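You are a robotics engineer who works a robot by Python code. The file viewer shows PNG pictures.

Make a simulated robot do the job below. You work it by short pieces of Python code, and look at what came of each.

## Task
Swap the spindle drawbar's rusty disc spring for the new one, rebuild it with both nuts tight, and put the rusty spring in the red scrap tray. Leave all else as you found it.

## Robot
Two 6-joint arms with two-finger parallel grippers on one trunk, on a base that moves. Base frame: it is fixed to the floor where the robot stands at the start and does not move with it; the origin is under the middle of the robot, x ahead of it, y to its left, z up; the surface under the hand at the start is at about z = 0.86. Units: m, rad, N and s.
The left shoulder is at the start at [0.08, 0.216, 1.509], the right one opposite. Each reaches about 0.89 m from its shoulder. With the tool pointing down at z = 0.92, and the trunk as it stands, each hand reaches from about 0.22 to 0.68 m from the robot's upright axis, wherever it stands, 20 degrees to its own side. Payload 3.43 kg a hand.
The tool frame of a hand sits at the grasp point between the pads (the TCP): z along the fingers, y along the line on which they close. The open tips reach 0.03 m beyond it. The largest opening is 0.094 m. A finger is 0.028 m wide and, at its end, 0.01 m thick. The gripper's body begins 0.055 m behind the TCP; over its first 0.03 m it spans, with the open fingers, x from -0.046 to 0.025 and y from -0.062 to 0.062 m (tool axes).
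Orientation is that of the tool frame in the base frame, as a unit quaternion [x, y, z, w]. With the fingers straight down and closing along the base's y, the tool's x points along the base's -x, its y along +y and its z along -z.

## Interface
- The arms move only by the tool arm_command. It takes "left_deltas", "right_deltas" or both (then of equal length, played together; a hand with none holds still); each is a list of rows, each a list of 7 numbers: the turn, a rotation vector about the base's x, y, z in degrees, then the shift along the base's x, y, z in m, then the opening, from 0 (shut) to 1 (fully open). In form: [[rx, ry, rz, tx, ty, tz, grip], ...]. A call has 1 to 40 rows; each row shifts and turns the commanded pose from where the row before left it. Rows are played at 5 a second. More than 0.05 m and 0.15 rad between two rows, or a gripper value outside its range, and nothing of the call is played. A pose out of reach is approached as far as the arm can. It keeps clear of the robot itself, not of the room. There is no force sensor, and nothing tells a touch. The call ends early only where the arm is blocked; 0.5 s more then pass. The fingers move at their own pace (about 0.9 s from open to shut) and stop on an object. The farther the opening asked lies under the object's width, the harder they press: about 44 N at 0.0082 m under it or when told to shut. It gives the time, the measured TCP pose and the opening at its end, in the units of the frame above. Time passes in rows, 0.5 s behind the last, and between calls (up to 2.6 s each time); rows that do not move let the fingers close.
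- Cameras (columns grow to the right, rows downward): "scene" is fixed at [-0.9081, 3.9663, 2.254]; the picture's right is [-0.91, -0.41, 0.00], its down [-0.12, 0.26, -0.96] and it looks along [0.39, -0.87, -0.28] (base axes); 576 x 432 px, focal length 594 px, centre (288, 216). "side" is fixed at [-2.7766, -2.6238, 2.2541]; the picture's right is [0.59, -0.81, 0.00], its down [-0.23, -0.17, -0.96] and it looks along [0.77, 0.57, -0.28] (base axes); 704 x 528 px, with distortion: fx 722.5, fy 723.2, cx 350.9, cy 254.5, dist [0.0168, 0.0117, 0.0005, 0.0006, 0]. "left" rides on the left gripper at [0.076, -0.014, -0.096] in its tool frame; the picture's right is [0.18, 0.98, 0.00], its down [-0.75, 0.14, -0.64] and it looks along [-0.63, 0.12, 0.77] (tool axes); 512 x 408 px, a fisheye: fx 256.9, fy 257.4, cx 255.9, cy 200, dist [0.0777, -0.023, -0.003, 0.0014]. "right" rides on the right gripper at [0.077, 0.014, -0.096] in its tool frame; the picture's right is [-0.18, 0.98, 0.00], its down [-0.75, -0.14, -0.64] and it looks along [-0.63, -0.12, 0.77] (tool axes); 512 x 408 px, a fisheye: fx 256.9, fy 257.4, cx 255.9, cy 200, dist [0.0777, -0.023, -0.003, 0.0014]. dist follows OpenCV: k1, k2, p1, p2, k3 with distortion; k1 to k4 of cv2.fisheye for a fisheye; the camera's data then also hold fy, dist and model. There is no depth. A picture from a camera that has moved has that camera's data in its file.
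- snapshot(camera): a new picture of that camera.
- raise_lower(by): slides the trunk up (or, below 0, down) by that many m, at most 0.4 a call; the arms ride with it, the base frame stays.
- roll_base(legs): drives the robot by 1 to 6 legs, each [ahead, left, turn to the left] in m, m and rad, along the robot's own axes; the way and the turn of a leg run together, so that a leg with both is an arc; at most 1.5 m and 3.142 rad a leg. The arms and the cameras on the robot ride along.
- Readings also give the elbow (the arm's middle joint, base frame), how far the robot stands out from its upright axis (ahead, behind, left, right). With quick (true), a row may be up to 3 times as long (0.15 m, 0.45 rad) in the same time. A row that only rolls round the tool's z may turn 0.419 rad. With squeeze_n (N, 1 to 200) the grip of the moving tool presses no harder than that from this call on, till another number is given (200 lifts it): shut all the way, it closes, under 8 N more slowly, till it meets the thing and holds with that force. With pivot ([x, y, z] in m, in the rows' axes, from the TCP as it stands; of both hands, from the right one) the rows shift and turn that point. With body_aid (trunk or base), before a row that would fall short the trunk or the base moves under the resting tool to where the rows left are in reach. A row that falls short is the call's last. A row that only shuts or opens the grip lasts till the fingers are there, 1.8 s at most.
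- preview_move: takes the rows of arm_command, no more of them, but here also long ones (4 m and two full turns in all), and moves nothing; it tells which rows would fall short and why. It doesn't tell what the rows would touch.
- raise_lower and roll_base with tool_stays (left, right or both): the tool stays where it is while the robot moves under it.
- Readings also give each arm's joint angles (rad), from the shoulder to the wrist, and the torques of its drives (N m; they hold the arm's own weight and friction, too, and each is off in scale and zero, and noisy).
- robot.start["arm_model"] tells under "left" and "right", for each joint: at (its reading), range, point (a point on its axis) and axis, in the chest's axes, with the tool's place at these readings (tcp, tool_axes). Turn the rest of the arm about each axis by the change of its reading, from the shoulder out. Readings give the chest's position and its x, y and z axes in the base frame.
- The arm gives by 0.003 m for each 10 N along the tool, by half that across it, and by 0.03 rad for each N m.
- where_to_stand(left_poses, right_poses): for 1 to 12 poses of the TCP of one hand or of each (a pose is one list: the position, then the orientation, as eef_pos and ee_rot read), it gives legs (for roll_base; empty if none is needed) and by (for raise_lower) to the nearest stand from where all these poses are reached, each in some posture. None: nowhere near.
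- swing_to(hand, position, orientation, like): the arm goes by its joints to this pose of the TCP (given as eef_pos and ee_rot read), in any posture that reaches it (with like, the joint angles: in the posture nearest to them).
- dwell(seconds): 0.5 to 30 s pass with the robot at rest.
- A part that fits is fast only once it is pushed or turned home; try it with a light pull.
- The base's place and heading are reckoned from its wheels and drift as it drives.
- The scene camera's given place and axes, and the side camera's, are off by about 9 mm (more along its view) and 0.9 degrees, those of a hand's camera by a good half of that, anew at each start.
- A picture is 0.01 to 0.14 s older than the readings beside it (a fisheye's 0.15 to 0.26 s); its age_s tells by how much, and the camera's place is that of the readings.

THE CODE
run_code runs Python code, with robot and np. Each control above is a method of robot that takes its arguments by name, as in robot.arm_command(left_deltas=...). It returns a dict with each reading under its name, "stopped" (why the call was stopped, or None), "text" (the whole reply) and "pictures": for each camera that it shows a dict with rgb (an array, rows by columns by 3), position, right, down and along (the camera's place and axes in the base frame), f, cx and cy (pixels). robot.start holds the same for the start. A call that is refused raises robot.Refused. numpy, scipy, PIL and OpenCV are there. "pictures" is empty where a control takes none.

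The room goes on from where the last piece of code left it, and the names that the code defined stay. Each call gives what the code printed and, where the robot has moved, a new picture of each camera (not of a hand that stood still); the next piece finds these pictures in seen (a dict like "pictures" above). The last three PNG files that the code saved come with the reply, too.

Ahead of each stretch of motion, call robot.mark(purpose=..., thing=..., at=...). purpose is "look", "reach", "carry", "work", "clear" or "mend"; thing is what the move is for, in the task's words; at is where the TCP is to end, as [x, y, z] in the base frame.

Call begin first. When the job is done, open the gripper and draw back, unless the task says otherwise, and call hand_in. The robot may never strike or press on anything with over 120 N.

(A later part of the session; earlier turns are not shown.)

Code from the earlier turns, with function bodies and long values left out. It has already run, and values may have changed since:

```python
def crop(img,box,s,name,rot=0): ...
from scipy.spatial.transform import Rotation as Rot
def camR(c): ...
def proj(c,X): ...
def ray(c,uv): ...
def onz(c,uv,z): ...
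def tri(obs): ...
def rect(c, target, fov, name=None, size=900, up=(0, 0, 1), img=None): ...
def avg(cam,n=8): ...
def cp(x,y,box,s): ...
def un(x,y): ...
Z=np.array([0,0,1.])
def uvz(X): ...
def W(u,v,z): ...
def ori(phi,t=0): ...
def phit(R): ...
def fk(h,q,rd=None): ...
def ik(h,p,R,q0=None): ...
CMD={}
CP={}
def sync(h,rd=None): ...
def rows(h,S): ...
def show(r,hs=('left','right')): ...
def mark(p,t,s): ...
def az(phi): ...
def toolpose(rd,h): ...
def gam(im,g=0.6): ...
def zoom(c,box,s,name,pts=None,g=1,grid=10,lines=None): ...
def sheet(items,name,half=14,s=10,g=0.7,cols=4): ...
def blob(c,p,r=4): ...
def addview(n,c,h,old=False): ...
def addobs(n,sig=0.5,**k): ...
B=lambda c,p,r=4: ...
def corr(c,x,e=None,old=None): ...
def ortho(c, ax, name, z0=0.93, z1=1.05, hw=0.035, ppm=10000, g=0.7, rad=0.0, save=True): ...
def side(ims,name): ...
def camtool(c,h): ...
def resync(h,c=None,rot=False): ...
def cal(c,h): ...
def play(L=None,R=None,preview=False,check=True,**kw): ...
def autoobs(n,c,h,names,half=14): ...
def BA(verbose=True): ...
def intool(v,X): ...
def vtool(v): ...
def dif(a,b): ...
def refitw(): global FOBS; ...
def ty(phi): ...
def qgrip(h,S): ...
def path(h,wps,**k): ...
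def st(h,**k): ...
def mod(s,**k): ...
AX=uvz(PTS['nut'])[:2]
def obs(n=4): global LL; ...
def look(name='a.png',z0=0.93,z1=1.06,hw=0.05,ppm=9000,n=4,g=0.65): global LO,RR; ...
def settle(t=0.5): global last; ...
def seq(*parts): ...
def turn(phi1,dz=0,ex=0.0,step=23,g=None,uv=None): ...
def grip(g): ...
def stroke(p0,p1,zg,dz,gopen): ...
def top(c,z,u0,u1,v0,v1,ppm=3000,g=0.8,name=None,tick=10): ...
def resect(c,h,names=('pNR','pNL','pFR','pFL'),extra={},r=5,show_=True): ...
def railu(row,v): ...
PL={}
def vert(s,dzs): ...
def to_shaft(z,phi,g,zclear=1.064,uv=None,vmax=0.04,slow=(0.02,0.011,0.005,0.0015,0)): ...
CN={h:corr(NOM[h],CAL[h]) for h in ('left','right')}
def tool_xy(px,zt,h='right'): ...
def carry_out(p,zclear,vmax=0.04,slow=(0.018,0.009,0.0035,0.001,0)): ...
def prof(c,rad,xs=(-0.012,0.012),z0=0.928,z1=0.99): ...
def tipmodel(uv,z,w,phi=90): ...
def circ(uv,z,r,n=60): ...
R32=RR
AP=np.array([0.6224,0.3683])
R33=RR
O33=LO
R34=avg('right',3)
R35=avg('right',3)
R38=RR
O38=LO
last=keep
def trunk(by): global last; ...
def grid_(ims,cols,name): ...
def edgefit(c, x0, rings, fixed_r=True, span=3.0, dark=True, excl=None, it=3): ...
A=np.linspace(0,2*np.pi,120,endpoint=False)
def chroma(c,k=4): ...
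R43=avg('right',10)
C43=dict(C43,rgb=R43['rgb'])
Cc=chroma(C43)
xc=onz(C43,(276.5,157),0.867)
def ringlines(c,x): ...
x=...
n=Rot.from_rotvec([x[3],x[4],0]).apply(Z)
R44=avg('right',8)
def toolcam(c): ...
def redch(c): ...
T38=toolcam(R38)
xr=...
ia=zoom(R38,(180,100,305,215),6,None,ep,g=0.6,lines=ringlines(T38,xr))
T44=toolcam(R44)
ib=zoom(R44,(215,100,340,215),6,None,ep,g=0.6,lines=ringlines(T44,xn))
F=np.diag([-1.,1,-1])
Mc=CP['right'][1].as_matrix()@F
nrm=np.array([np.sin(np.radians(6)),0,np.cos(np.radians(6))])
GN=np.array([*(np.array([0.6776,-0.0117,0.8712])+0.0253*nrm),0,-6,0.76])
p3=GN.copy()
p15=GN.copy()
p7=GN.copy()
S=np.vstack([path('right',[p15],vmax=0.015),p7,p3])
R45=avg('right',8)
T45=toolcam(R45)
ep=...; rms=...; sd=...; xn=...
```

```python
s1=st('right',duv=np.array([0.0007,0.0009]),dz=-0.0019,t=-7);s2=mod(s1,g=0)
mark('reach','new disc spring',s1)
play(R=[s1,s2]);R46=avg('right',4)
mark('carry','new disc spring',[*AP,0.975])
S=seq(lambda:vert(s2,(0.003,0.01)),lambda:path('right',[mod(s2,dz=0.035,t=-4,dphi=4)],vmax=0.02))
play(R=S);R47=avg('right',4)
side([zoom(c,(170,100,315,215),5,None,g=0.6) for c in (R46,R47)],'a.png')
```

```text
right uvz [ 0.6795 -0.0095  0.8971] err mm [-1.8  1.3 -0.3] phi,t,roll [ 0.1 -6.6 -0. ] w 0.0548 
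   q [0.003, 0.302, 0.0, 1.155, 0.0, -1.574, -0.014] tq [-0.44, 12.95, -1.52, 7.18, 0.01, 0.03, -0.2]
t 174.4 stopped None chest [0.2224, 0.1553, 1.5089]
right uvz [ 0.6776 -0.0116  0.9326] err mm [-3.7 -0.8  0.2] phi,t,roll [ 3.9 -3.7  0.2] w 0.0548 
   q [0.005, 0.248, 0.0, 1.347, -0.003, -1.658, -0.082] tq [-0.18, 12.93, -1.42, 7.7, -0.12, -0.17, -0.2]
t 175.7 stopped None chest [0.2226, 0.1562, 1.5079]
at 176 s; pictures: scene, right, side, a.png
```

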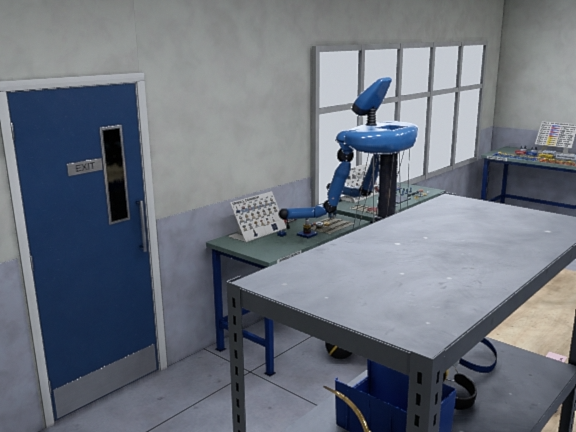

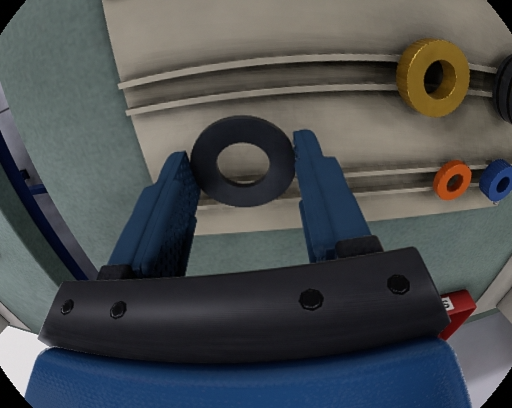

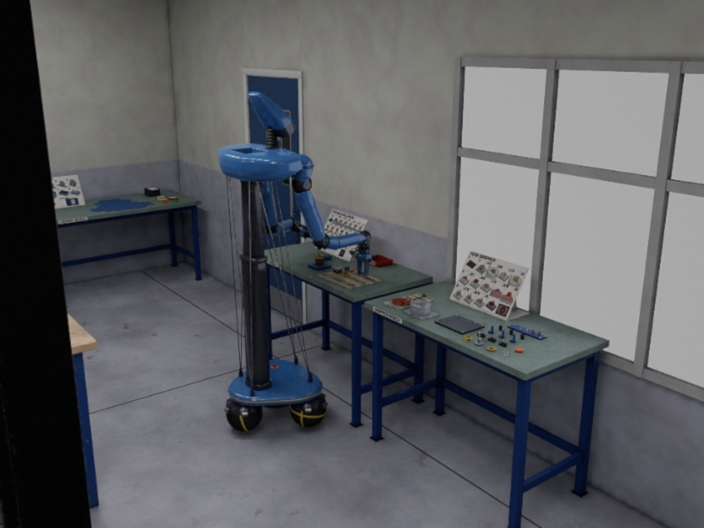

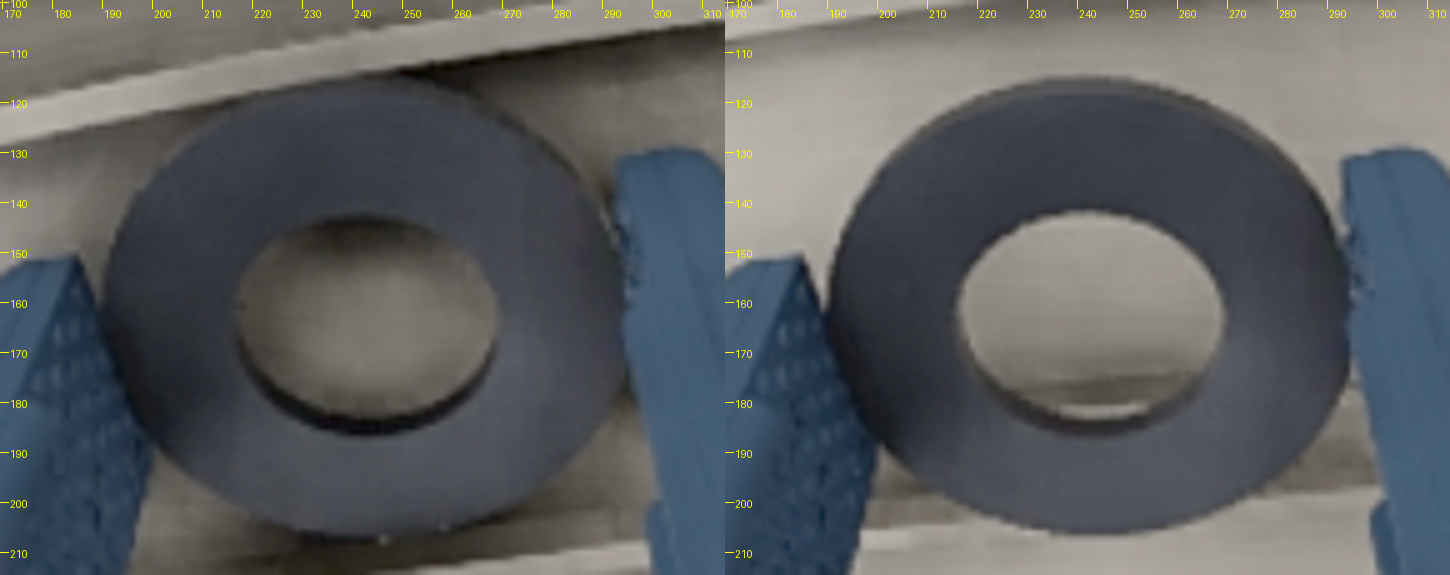

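```python
AP=np.array([0.6226,0.3683])
s=CMD['right'].copy()
e=np.array([*AP,1.054,90,0,0])
S=path('right',[[0.665,0.09,1.01,30,0,0],[0.635,0.29,1.058,72,0,0],mod(e,dz=0.005,duv=[0.001,-0.008],dphi=-3),e],vmax=0.04)
play(R=S);settle()
i0=look(None,0.97,1.06,0.04,9000,n=5);R48=RR;O48=LO
i0.save('a.png')
side([zoom(c,(170,100,315,215),5,None,g=0.6) for c in (R47,R48)],'b.png')
```

```text
right uvz [0.6214 0.3686 1.0532] err mm [-1.2  0.3 -0.8] phi,t,roll [90.3  0.   0. ] w 0.0548 
   q [-0.794, 0.517, 0.0, 1.319, 0.002, -1.836, -0.789] tq [0.08, 17.42, -1.49, 7.55, 0.07, 0.08, -0.22]
t 179.0 stopped None chest [0.2231, 0.1564, 1.5079]
right uvz [0.6216 0.3683 1.0534] err mm [-1.   0.  -0.6] phi,t,roll [90.   0.1  0.2] w 0.0548 
   q [-0.794, 0.517, 0.0, 1.319, 0.003, -1.836, -0.787] tq [-0.36, 17.08, -1.39, 8.04, -0.03, 0.02, -0.16]
t 179.5 stopped None chest [0.223, 0.1564, 1.5079]
at 179 s; pictures: scene, right, side, a.png, b.png
```

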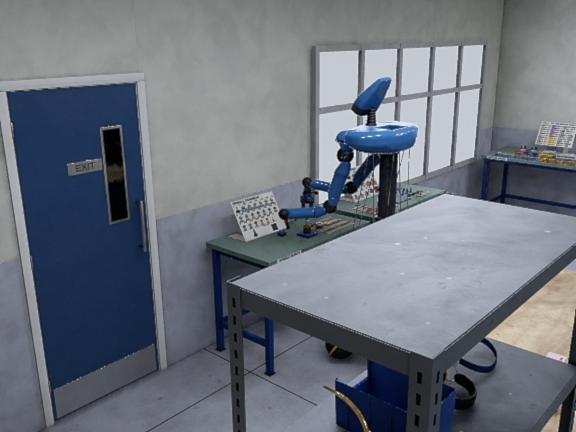

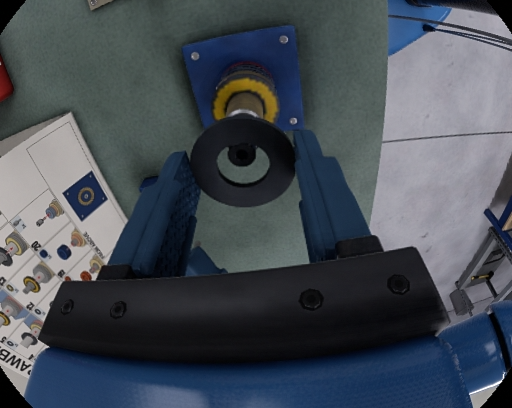

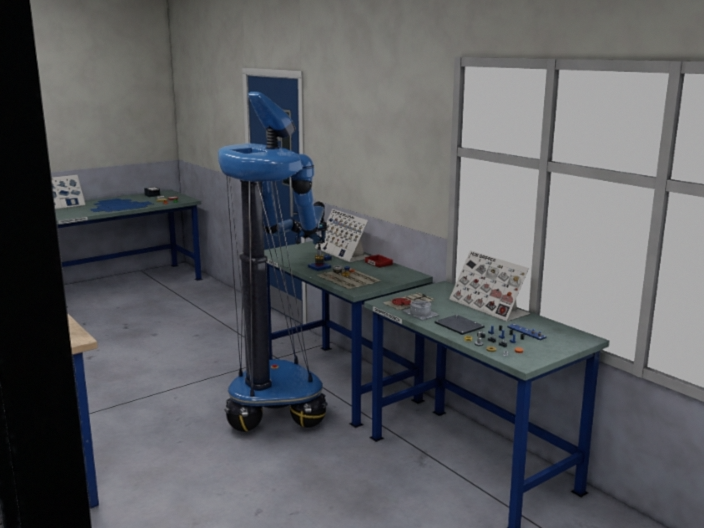

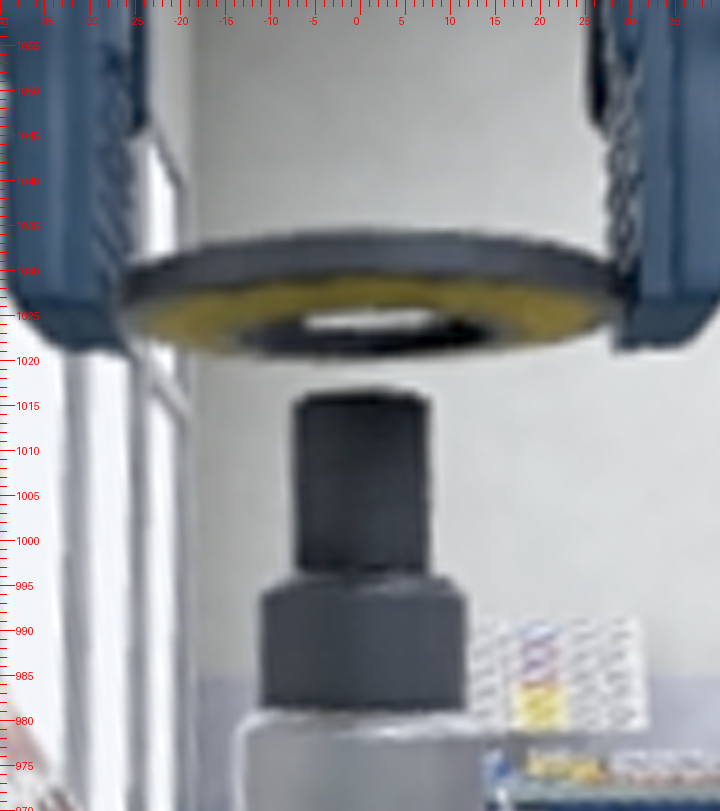

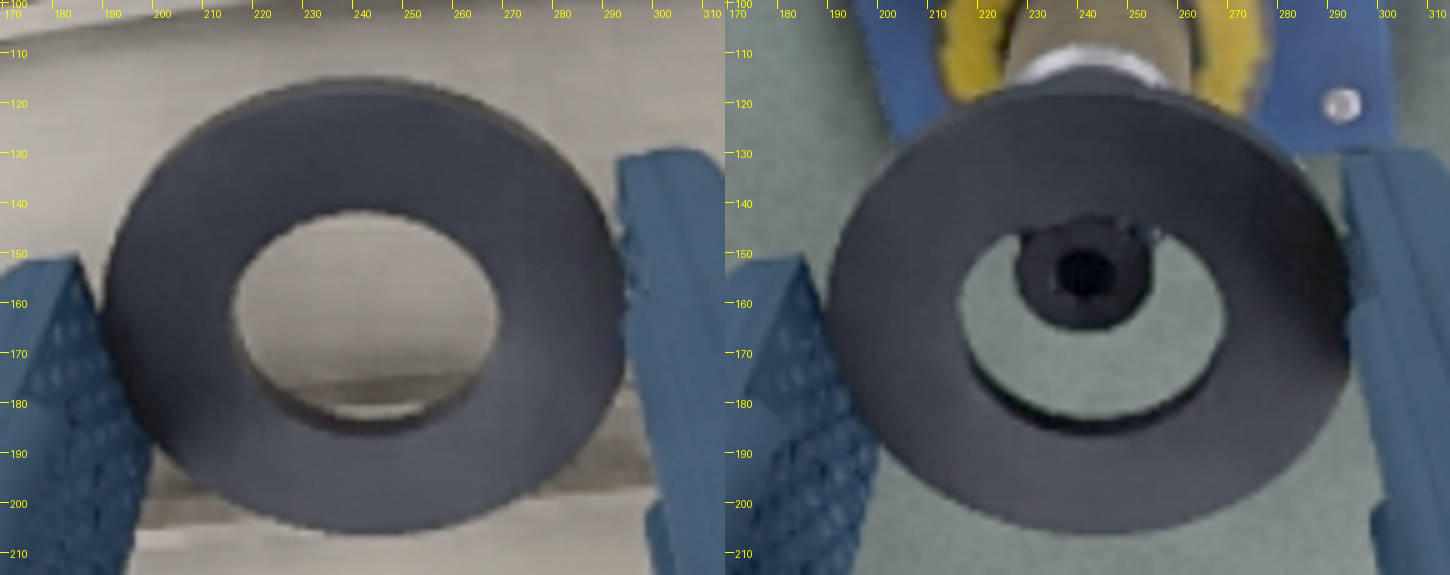

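```python
AP=np.array([0.6233,0.3683])
s=st('right',uv=AP,z=1.0206)
play(R=vert(s,(0.024,0.012,0.004,0)));settle()
i0=look(None,0.96,1.02,0.04,9000,n=5);R49=RR;O49=LO
side([ortho(O38,AX,None,0.96,1.02,0.04,9000,0.65),i0],'a.png')
side([zoom(c,(200,125,285,215),8,None,g=0.5) for c in (R38,R49)],'b.png')
```

```text
right uvz [0.6213 0.368  1.0194] err mm [-2.  -0.3 -1.2] phi,t,roll [90.   0.   0.3] w 0.0548 
   q [-0.792, 0.504, 0.0, 1.232, 0.003, -1.737, -0.789] tq [-0.32, 16.76, -1.51, 7.66, -0.04, 0.08, -0.21]
t 180.6 stopped None chest [0.223, 0.1563, 1.5079]
right uvz [0.6214 0.3681 1.0194] err mm [-1.9 -0.2 -1.2] phi,t,roll [90.   0.1  0.2] w 0.0548 
   q [-0.792, 0.504, 0.0, 1.232, 0.003, -1.738, -0.789] tq [-0.28, 16.91, -1.56, 8.07, -0.04, 0.0, -0.2]
t 181.1 stopped None chest [0.2231, 0.1564, 1.5079]
at 181 s; pictures: scene, right, side, a.png, b.png
```

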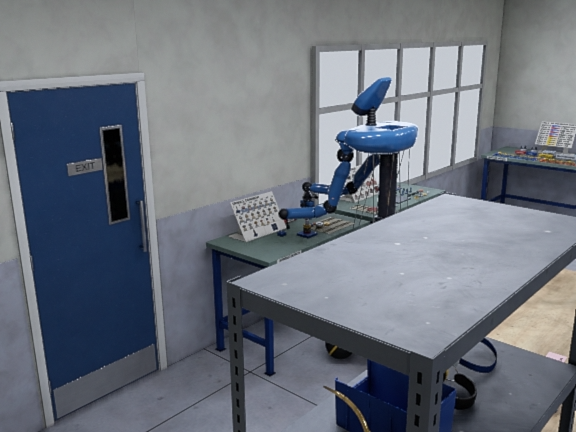

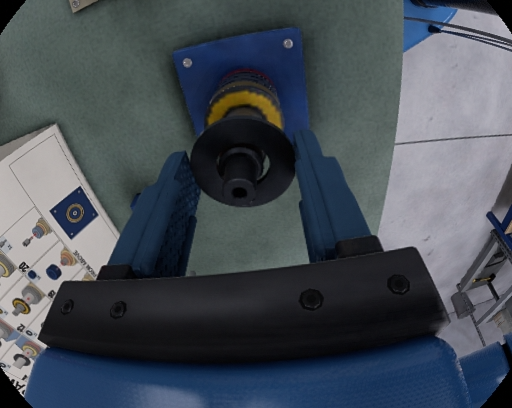

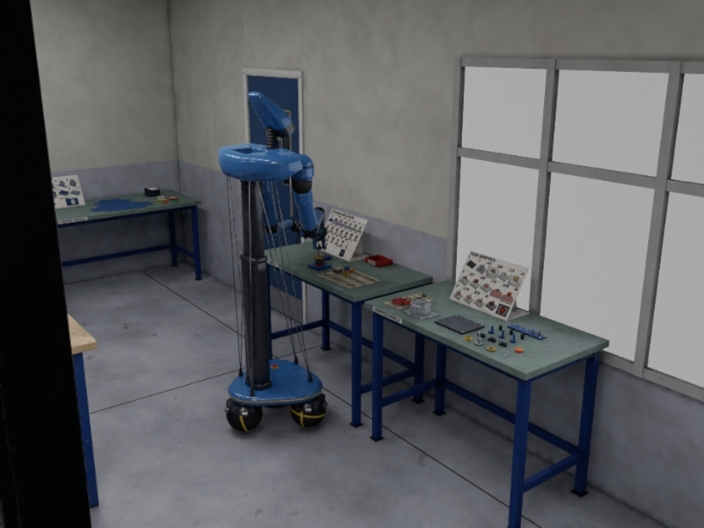

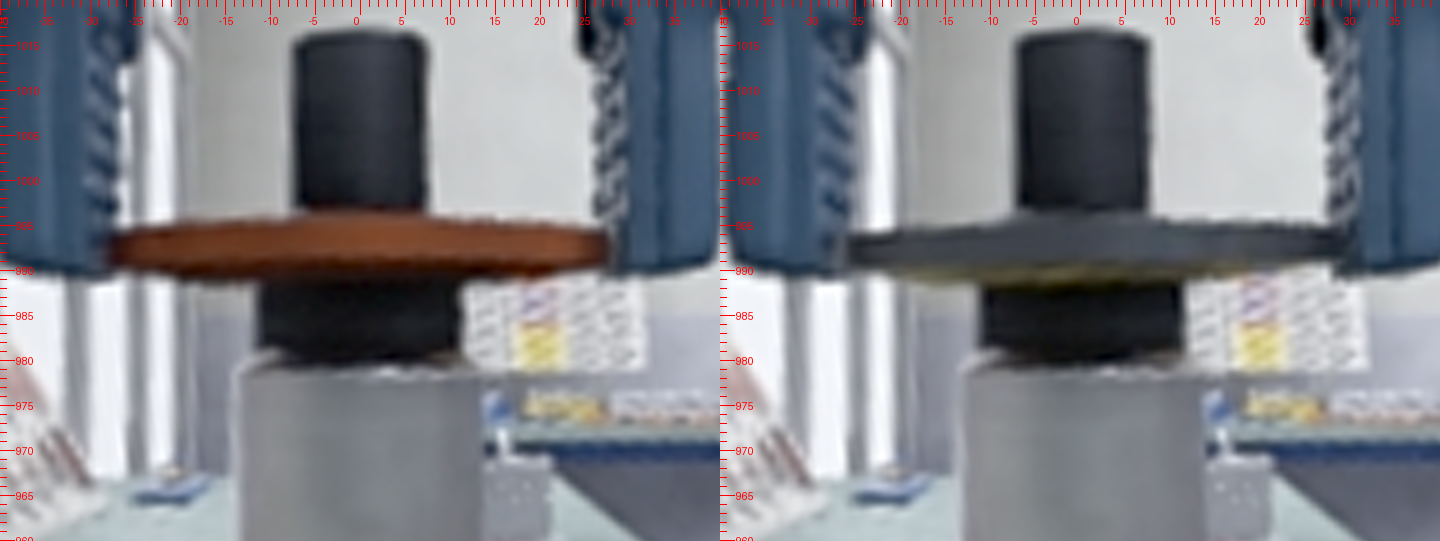

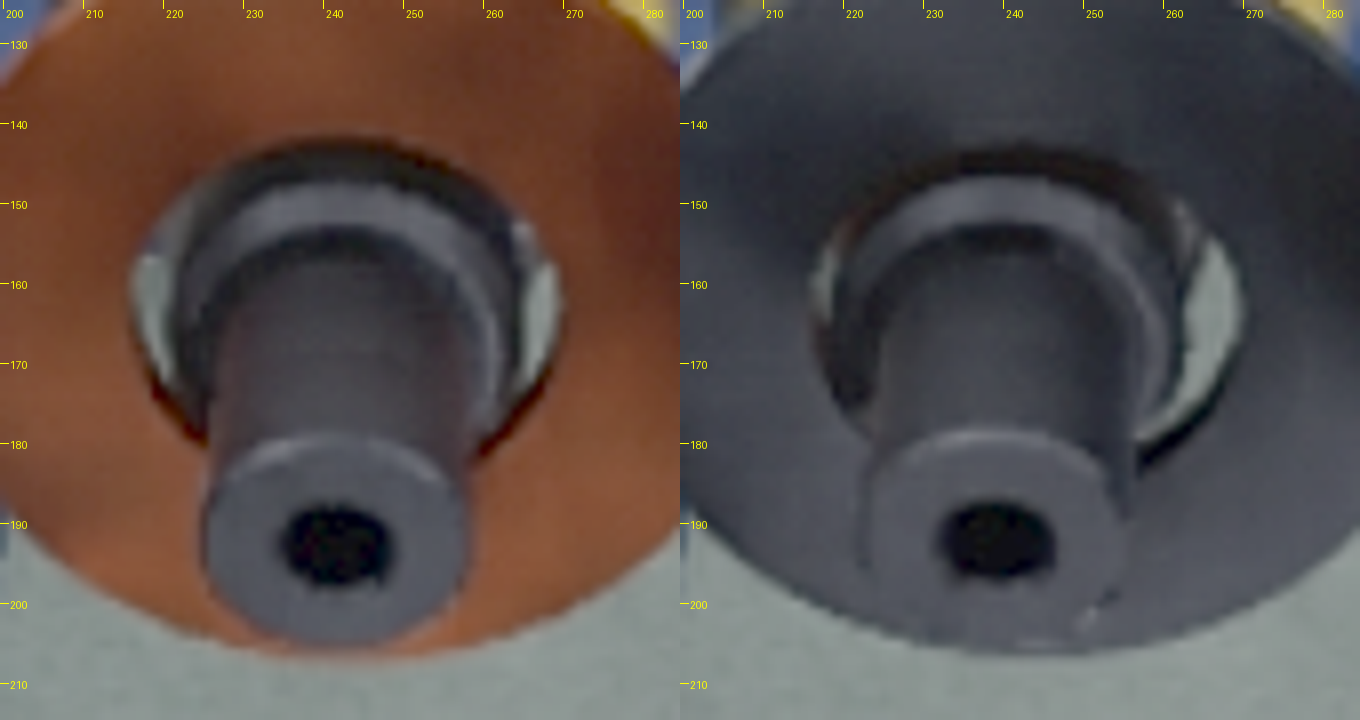

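```python
AP=np.array([0.6245,0.3682])
s=st('right',uv=AP)
play(R=vert(s,(-0.002,-0.005,-0.008,-0.0105,-0.013,-0.016)));tq=last['right_joint torques']
i0=look(None,0.93,1.0,0.04,9000,n=2)
ok=tq[1]>14.5 and tq[3]>6.3
if ok:
    s=st('right',z=0.9738)
    play(R=vert(s,(0.024,0.016,0.009,0.004,0.001,0)));settle()
i1=look(None,0.93,1.0,0.04,9000,n=4);R50=RR
side([i0,i1],'a.png')
```

```text
right uvz [0.6219 0.3688 1.0031] err mm [-2.6  0.6 -1.5] phi,t,roll [90.  -0.   0.3] w 0.0548 
   q [-0.791, 0.506, 0.0, 1.178, 0.003, -1.686, -0.791] tq [-0.14, 17.81, -1.46, 8.12, -0.08, 0.32, -0.19]
t 182.5 stopped None chest [0.2231, 0.1563, 1.5079]
right uvz [0.6236 0.3693 0.9749] err mm [-0.9  1.1  1.1] phi,t,roll [90.   0.1  0.2] w 0.0548 
   q [-0.791, 0.511, 0.0, 1.079, 0.002, -1.59, -0.791] tq [-0.48, 16.39, -1.57, 6.84, 0.02, 0.51, -0.21]
t 183.8 stopped None chest [0.2223, 0.1561, 1.508]
right uvz [0.6236 0.3693 0.9749] err mm [-0.9  1.1  1.1] phi,t,roll [90.   0.1  0.2] w 0.0548 
   q [-0.791, 0.511, 0.0, 1.079, 0.002, -1.59, -0.791] tq [-0.42, 16.3, -1.34, 7.11, 0.01, 0.38, -0.2]
t 184.3 stopped None chest [0.2223, 0.1561, 1.5079]
at 184 s; pictures: scene, right, side, a.png
```

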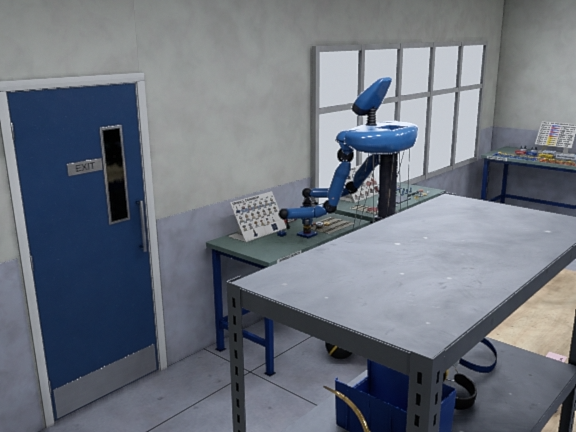

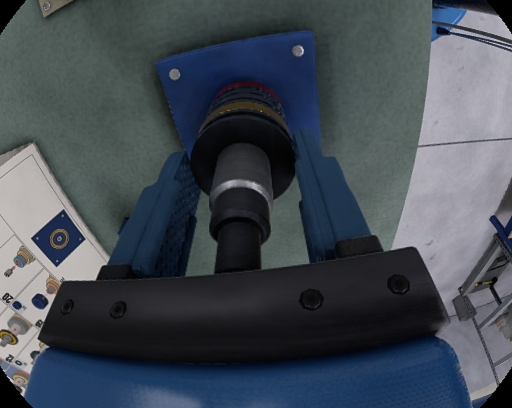

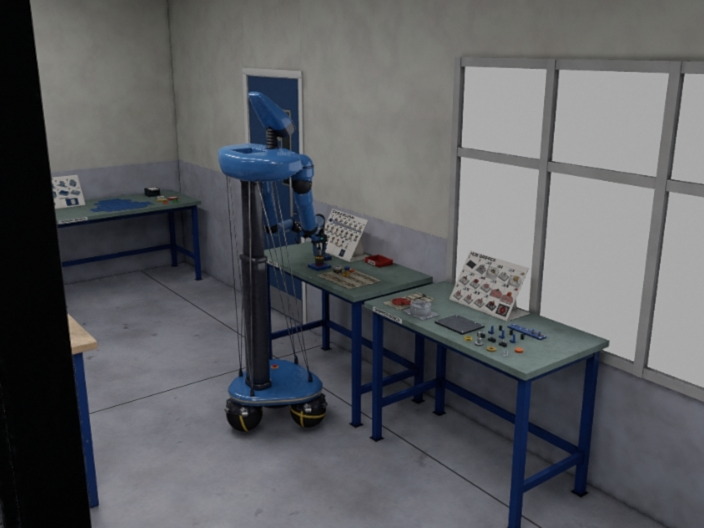

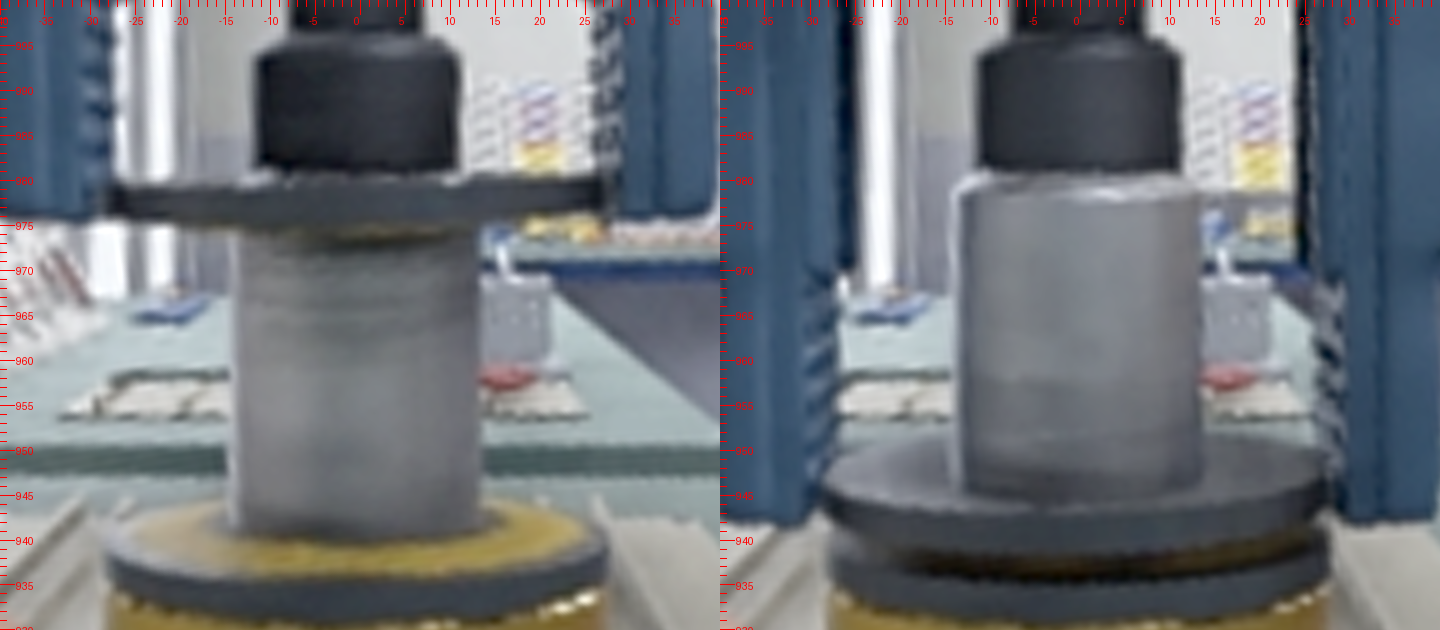

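```python
mark('clear','new disc spring',CMD['right']);play(R=[grip(0.75)])
i0=look(None,0.925,1.0,0.04,9000,n=2)
s=CMD['right'].copy();e=mod(PL['pack_pick'],g=0.75)
S=np.vstack([path('right',[mod(s,duv=[0,-0.055],dz=0.003),mod(e,dz=0.056,duv=[-0.001,0.012]),mod(e,dz=0.025)],vmax=0.035),vert(e,(0.011,0.003,0))])
mark('reach','grey ring and the four springs',e)
play(R=S);settle();R51=avg('right',4)
O51=obs(4);side([i0,ortho(O51,AX,None,0.925,1.0,0.04,9000,0.65)],'a.png')
side([zoom(c,(165,100,315,260),4,None,g=0.6) for c in (R34,R35,R51)],'b.png')
```

```text
right uvz [0.6216 0.3694 0.9725] err mm [-2.9  1.2 -1.3] phi,t,roll [90.   0.1  0.2] w 0.0709 
   q [-0.791, 0.511, 0.0, 1.075, 0.003, -1.585, -0.791] tq [-0.33, 17.06, -1.44, 7.64, -0.08, -0.04, -0.2]
t 185.1 stopped None chest [0.2235, 0.1566, 1.507]
right uvz [0.6401 0.202  0.9014] err mm [-1.1  2.  -1.9] phi,t,roll [90.   0.1  0.2] w 0.0709 
   q [-0.49, 0.258, 0.0, 1.237, 0.003, -1.497, -1.093] tq [-0.31, 13.29, -1.38, 7.42, -0.03, 0.1, -0.2]
t 187.6 stopped None chest [0.222, 0.1562, 1.5086]
right uvz [0.6402 0.2021 0.9017] err mm [-1.   2.1 -1.6] phi,t,roll [90.   0.1  0.2] w 0.0709 
   q [-0.49, 0.258, 0.0, 1.239, 0.003, -1.497, -1.093] tq [-0.38, 12.8, -1.54, 7.74, -0.05, 0.0, -0.21]
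t 188.1 stopped None chest [0.2221, 0.1562, 1.5086]
at 188 s; pictures: scene, right, side, a.png, b.png
```

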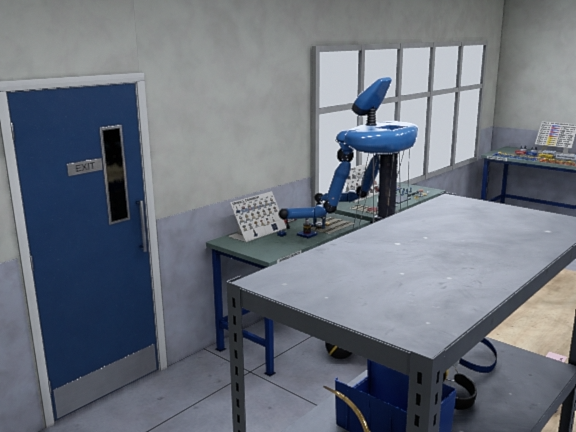

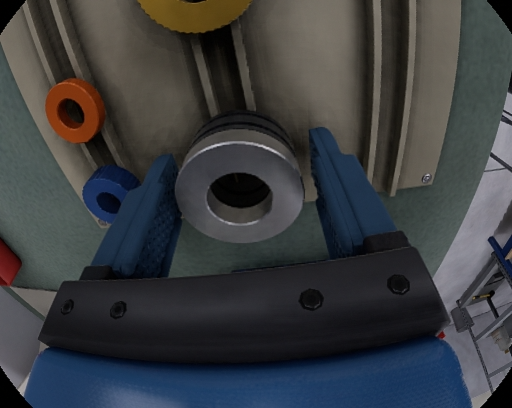

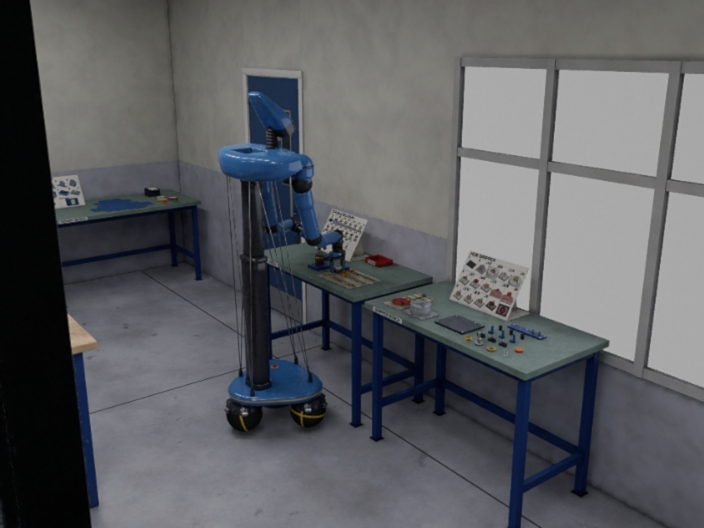

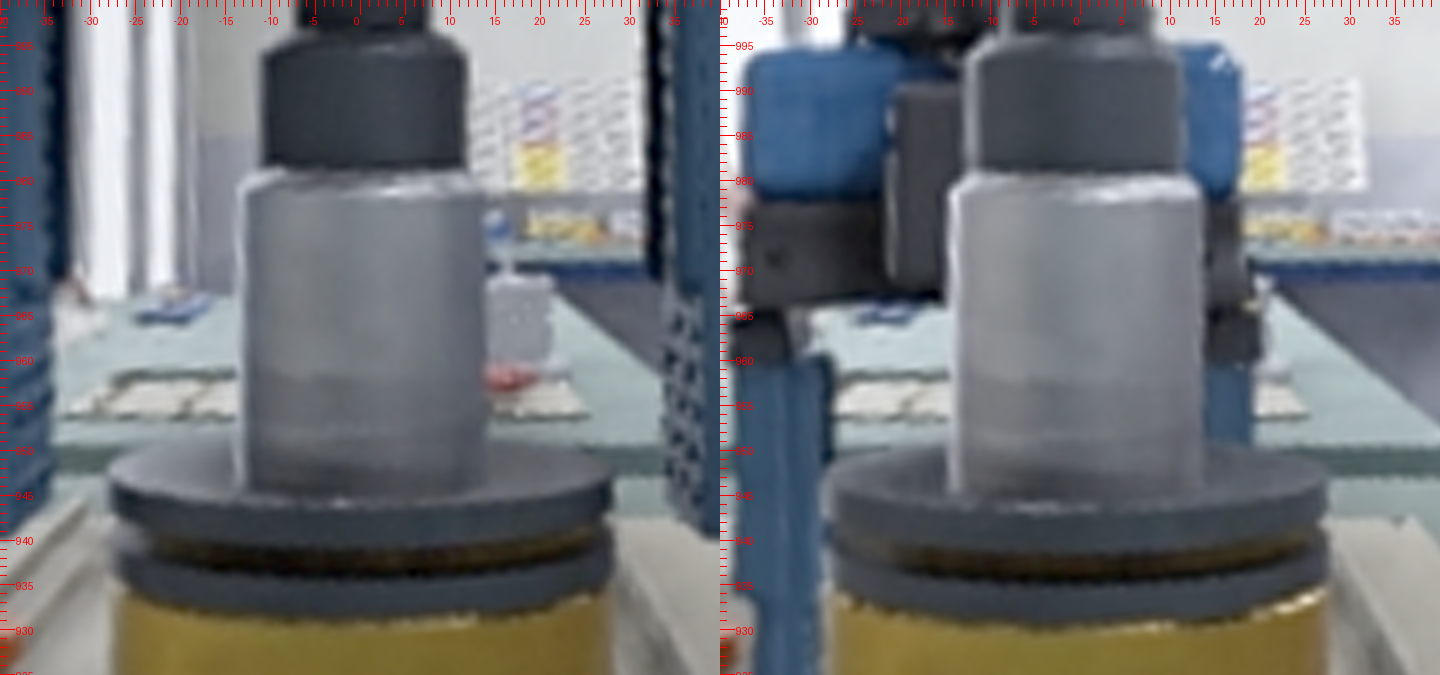

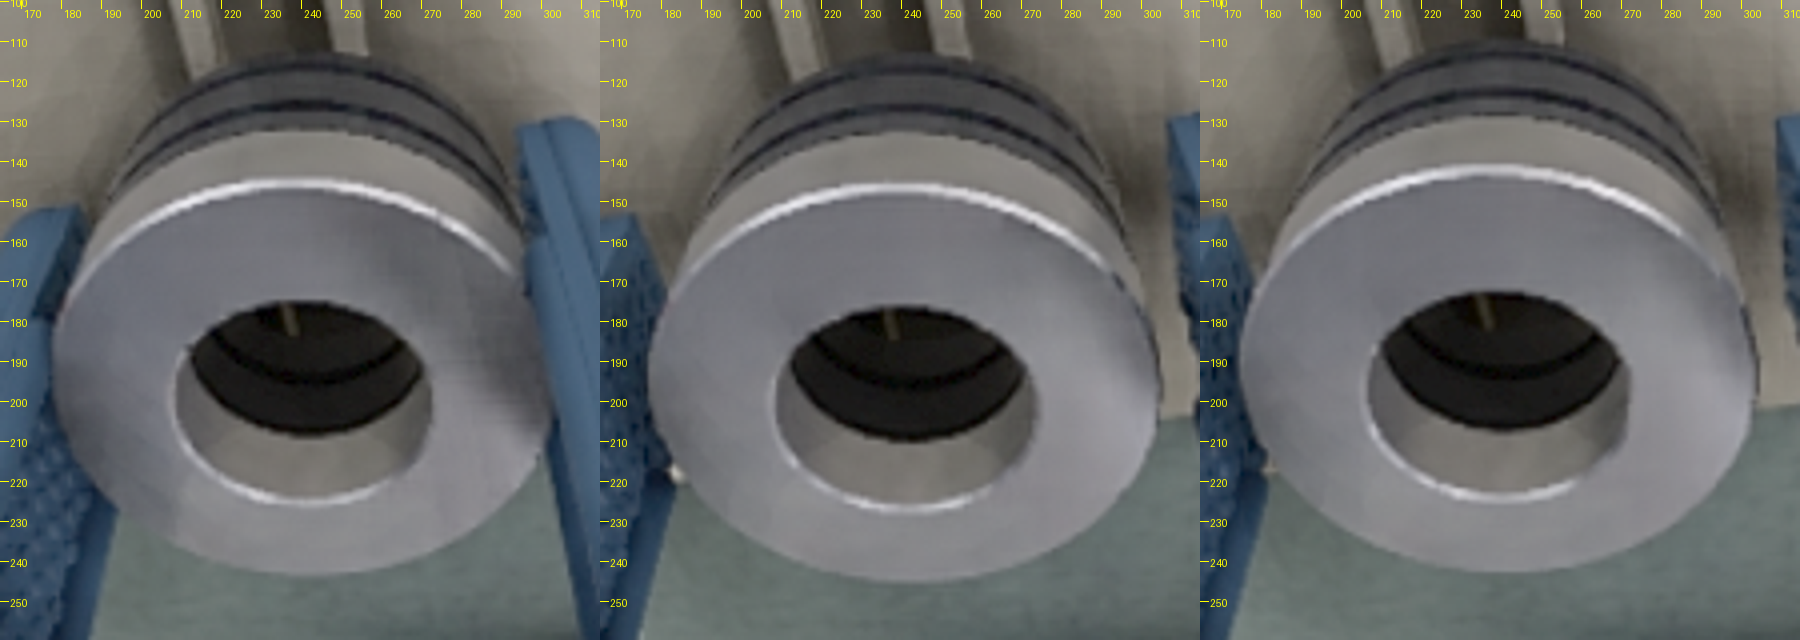

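```python
s1=st('right',duv=np.array([0.0003,-0.002]),dz=0.0011);s2=mod(s1,g=0)
play(R=[s1,s2]);R52=avg('right',3)
mark('carry','grey ring and the four springs',[*AP,0.98])
play(R=vert(s2,(0.002,0.006,0.012)));R53=avg('right',3)
side([zoom(c,(165,100,315,260),4,None,g=0.6) for c in (R33,R52,R53)],'b.png')
```

```text
right uvz [0.6406 0.2    0.9029] err mm [-0.9  2.  -1.5] phi,t,roll [90.1  0.1  0.2] w 0.0555 
   q [-0.485, 0.255, 0.0, 1.248, 0.003, -1.504, -1.096] tq [-0.48, 12.72, -1.49, 7.37, -0.04, 0.15, -0.21]
t 189.6 stopped None chest [0.2219, 0.1562, 1.5086]
right uvz [0.641  0.1983 0.9158] err mm [-0.5  0.3 -0.6] phi,t,roll [90.1  0.1  0.2] w 0.0554 
   q [-0.483, 0.244, 0.0, 1.304, 0.002, -1.548, -1.098] tq [-0.36, 14.56, -1.48, 8.7, -0.05, 0.04, -0.21]
t 190.6 stopped None chest [0.2223, 0.1561, 1.5086]
at 191 s; pictures: scene, right, side, b.png
```

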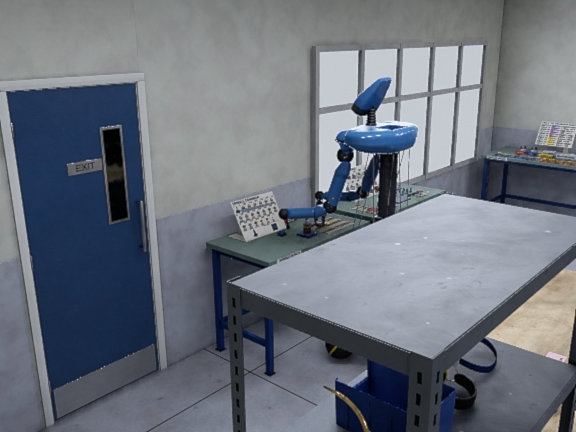

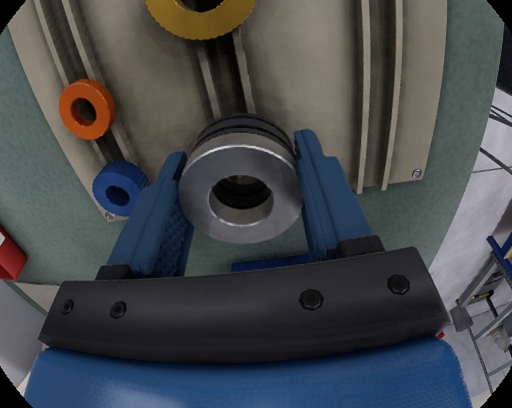

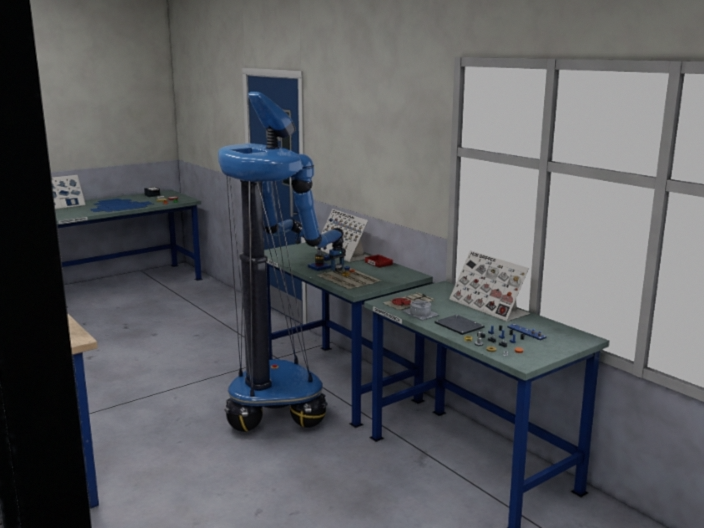

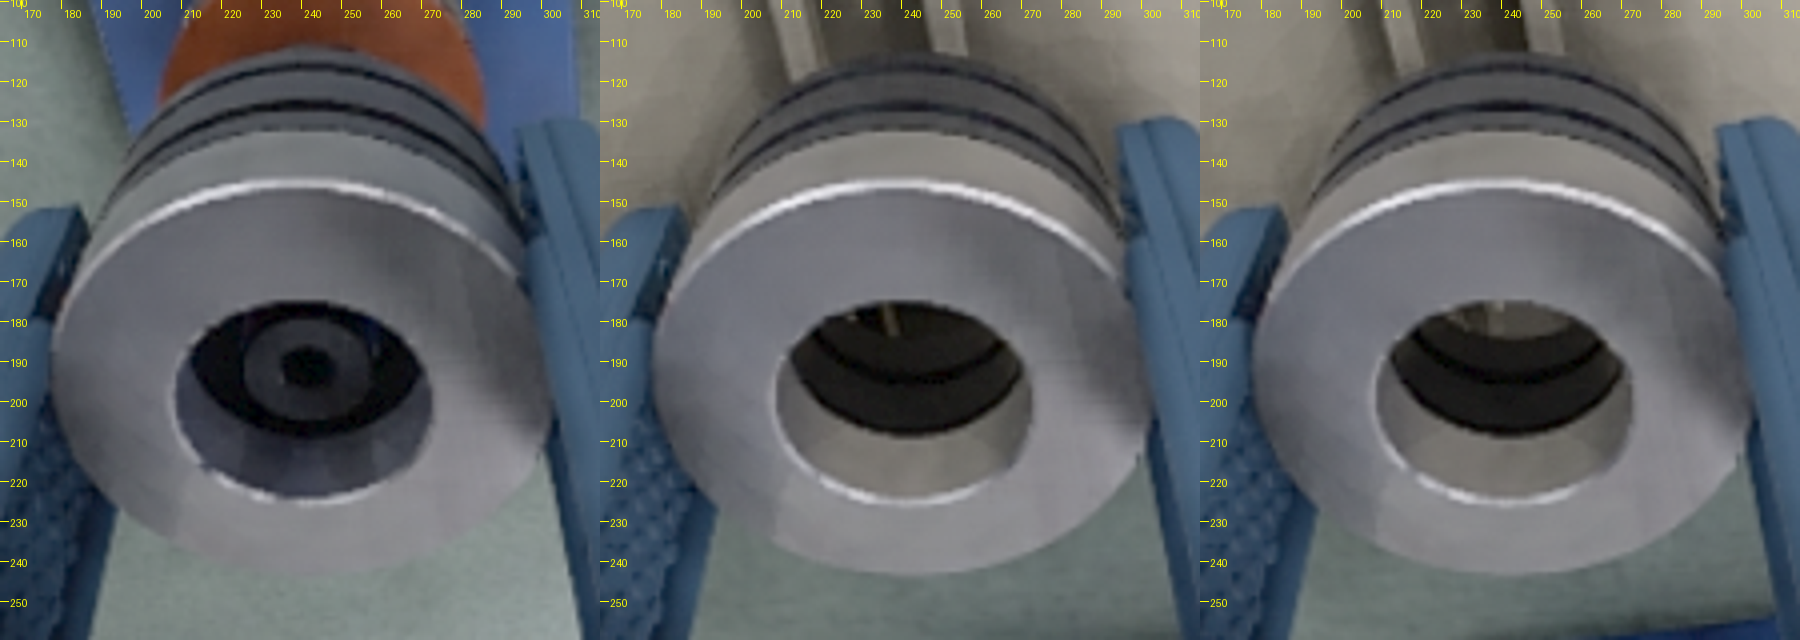

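```python
AP=np.array([0.6238,0.3680])
S=to_shaft(1.0224,90,0,zclear=1.064,uv=AP,vmax=0.028,slow=(0.032,0.021,0.011,0.004,0));print(S[:,:3])
play(R=S);settle()
i0=look(None,0.96,1.04,0.04,9000,n=5);R54=RR;O54=LO
side([ortho(O33,AX,None,0.96,1.04,0.04,9000,0.65),i0],'a.png')
side([zoom(c,(200,160,285,235),8,None,g=0.45) for c in (R33,R54)],'b.png')
```

```text
[[0.6415 0.198  0.9337]
 [0.6415 0.1982 0.9516]
 [0.6409 0.2036 0.9735]
 [0.6395 0.217  0.9996]
 [0.6373 0.238  1.0262]
 [0.6347 0.2631 1.047 ]
 [0.6322 0.2869 1.0568]
 [0.6296 0.3126 1.0609]
 [0.6271 0.3366 1.0632]
 [0.6252 0.3548 1.064 ]
 [0.6238 0.368  1.0544]
 [0.6238 0.368  1.0434]
 [0.6238 0.368  1.0334]
 [0.6238 0.368  1.0264]
 [0.6238 0.368  1.0224]]
right uvz [0.6222 0.3686 1.022 ] err mm [-1.6  0.6 -0.4] phi,t,roll [90.1  0.1  0.2] w 0.0554 
   q [-0.792, 0.506, 0.0, 1.234, 0.002, -1.74, -0.789] tq [-0.31, 19.29, -1.49, 9.41, -0.05, -0.03, -0.19]
t 194.2 stopped None chest [0.2232, 0.1565, 1.5076]
right uvz [0.6223 0.3688 1.0222] err mm [-1.5  0.8 -0.2] phi,t,roll [90.1  0.1  0.2] w 0.0554 
   q [-0.792, 0.506, 0.0, 1.234, 0.002, -1.74, -0.789] tq [-0.13, 19.04, -1.57, 9.11, -0.01, 0.02, -0.2]
t 194.7 stopped None chest [0.2233, 0.1567, 1.5076]
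at 195 s; pictures: scene, right, side, a.png, b.png
```

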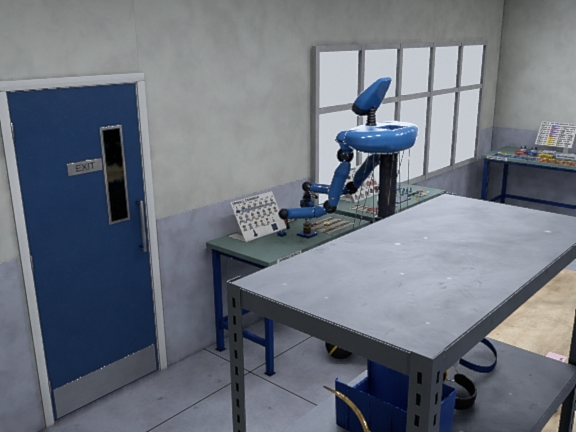

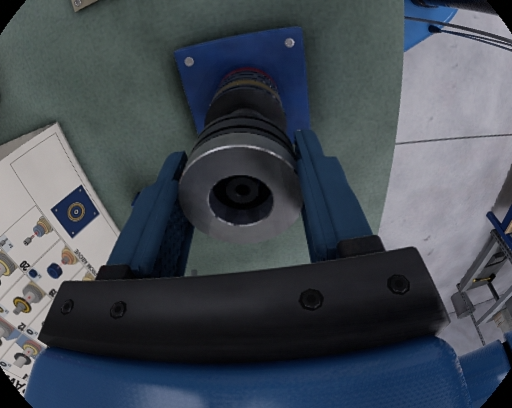

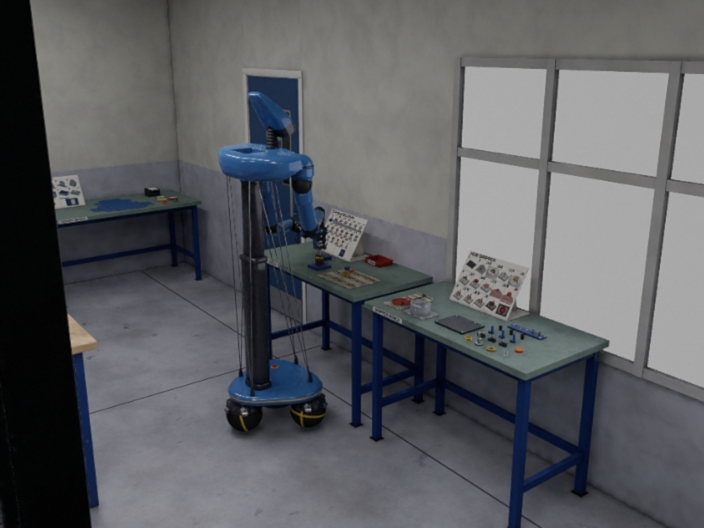

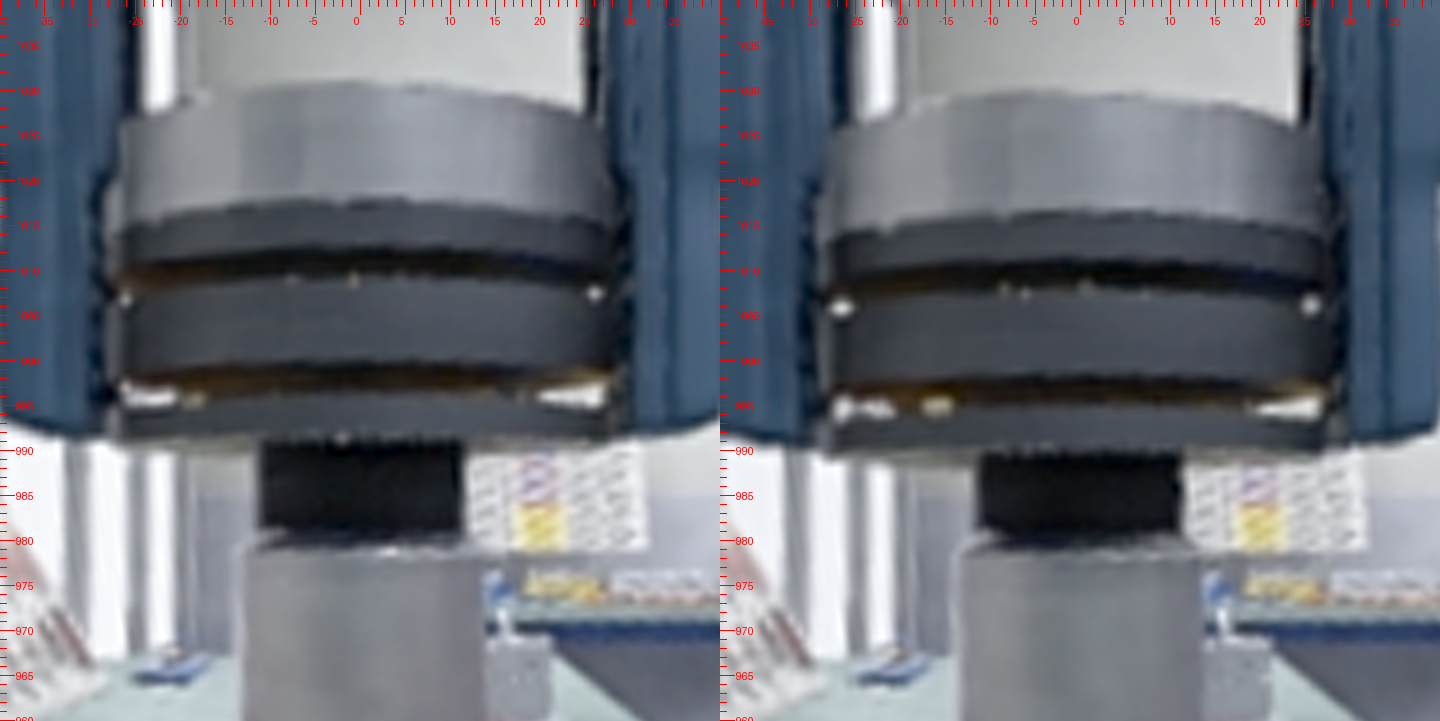

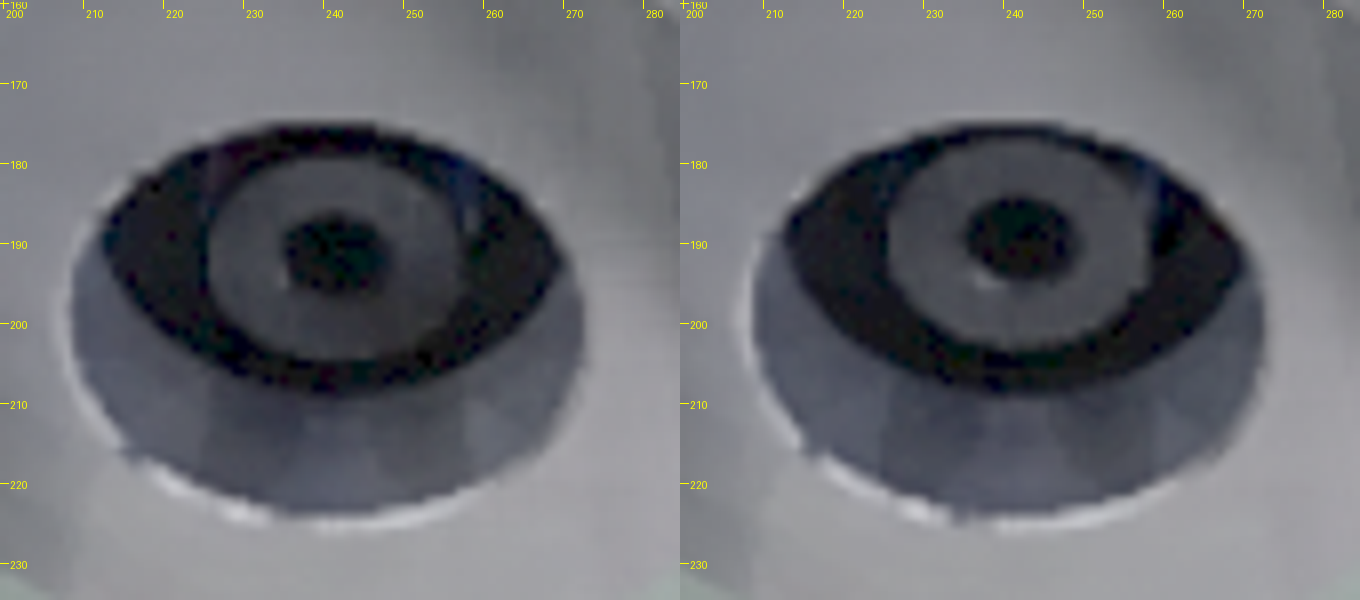

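```python
def hole(c,p,r=7):
    x,y=int(round(p[0])),int(round(p[1]));a=c['rgb'][y-10:y+11,x-11:x+12].astype(float).mean(2);Y,X=np.mgrid[y-10:y+11,x-11:x+12]
    d=np.hypot((X-p[0]),(Y-p[1])*1.25);bg=np.median(a[(d>9)&(d<12)]);lo=np.median(a[d<3]);w=np.clip((bg-a)/(bg-lo),0,1);w=np.clip(2*w-0.5,0,1)*(d<9.5)
    return np.array([(w*X).sum(),(w*Y).sum()])/w.sum()
for n,c,p,tips in (('R32 on seat',R32,(239,251),0.9560),('R33',R33,(241.3,191.3),0.9918),('R54',R54,(242,189.3),0.9906),('R38 rusty',R38,(241.7,192.7),0.9900),('R49 new',R49,(239.2,192),0.9897)):
    h=hole(c,p);print(n,h,1000*tool_xy(h,0.0303-(1.0158-tips)))
print('grey bore',1000*tool_xy((240.5,200),0.0303-(0.982-0.9495)))
```

```text
R32 on seat [238.9521 251.4176] [ -1.0638   0.2428 -29.5   ]
R33 [241.917  192.1129] [-1.7096  0.0458  6.3   ]
R54 [242.2752 189.4441] [0.6785 0.7674 5.1   ]
R38 rusty [241.5883 192.7669] [-0.6965  0.1702  4.5   ]
R49 new [238.9863 192.2965] [ 0.018 -0.886  4.2  ]
grey bore [ 0.5534  0.1881 -2.2   ]
at 195 s; pictures: none, as the robot has not moved
```

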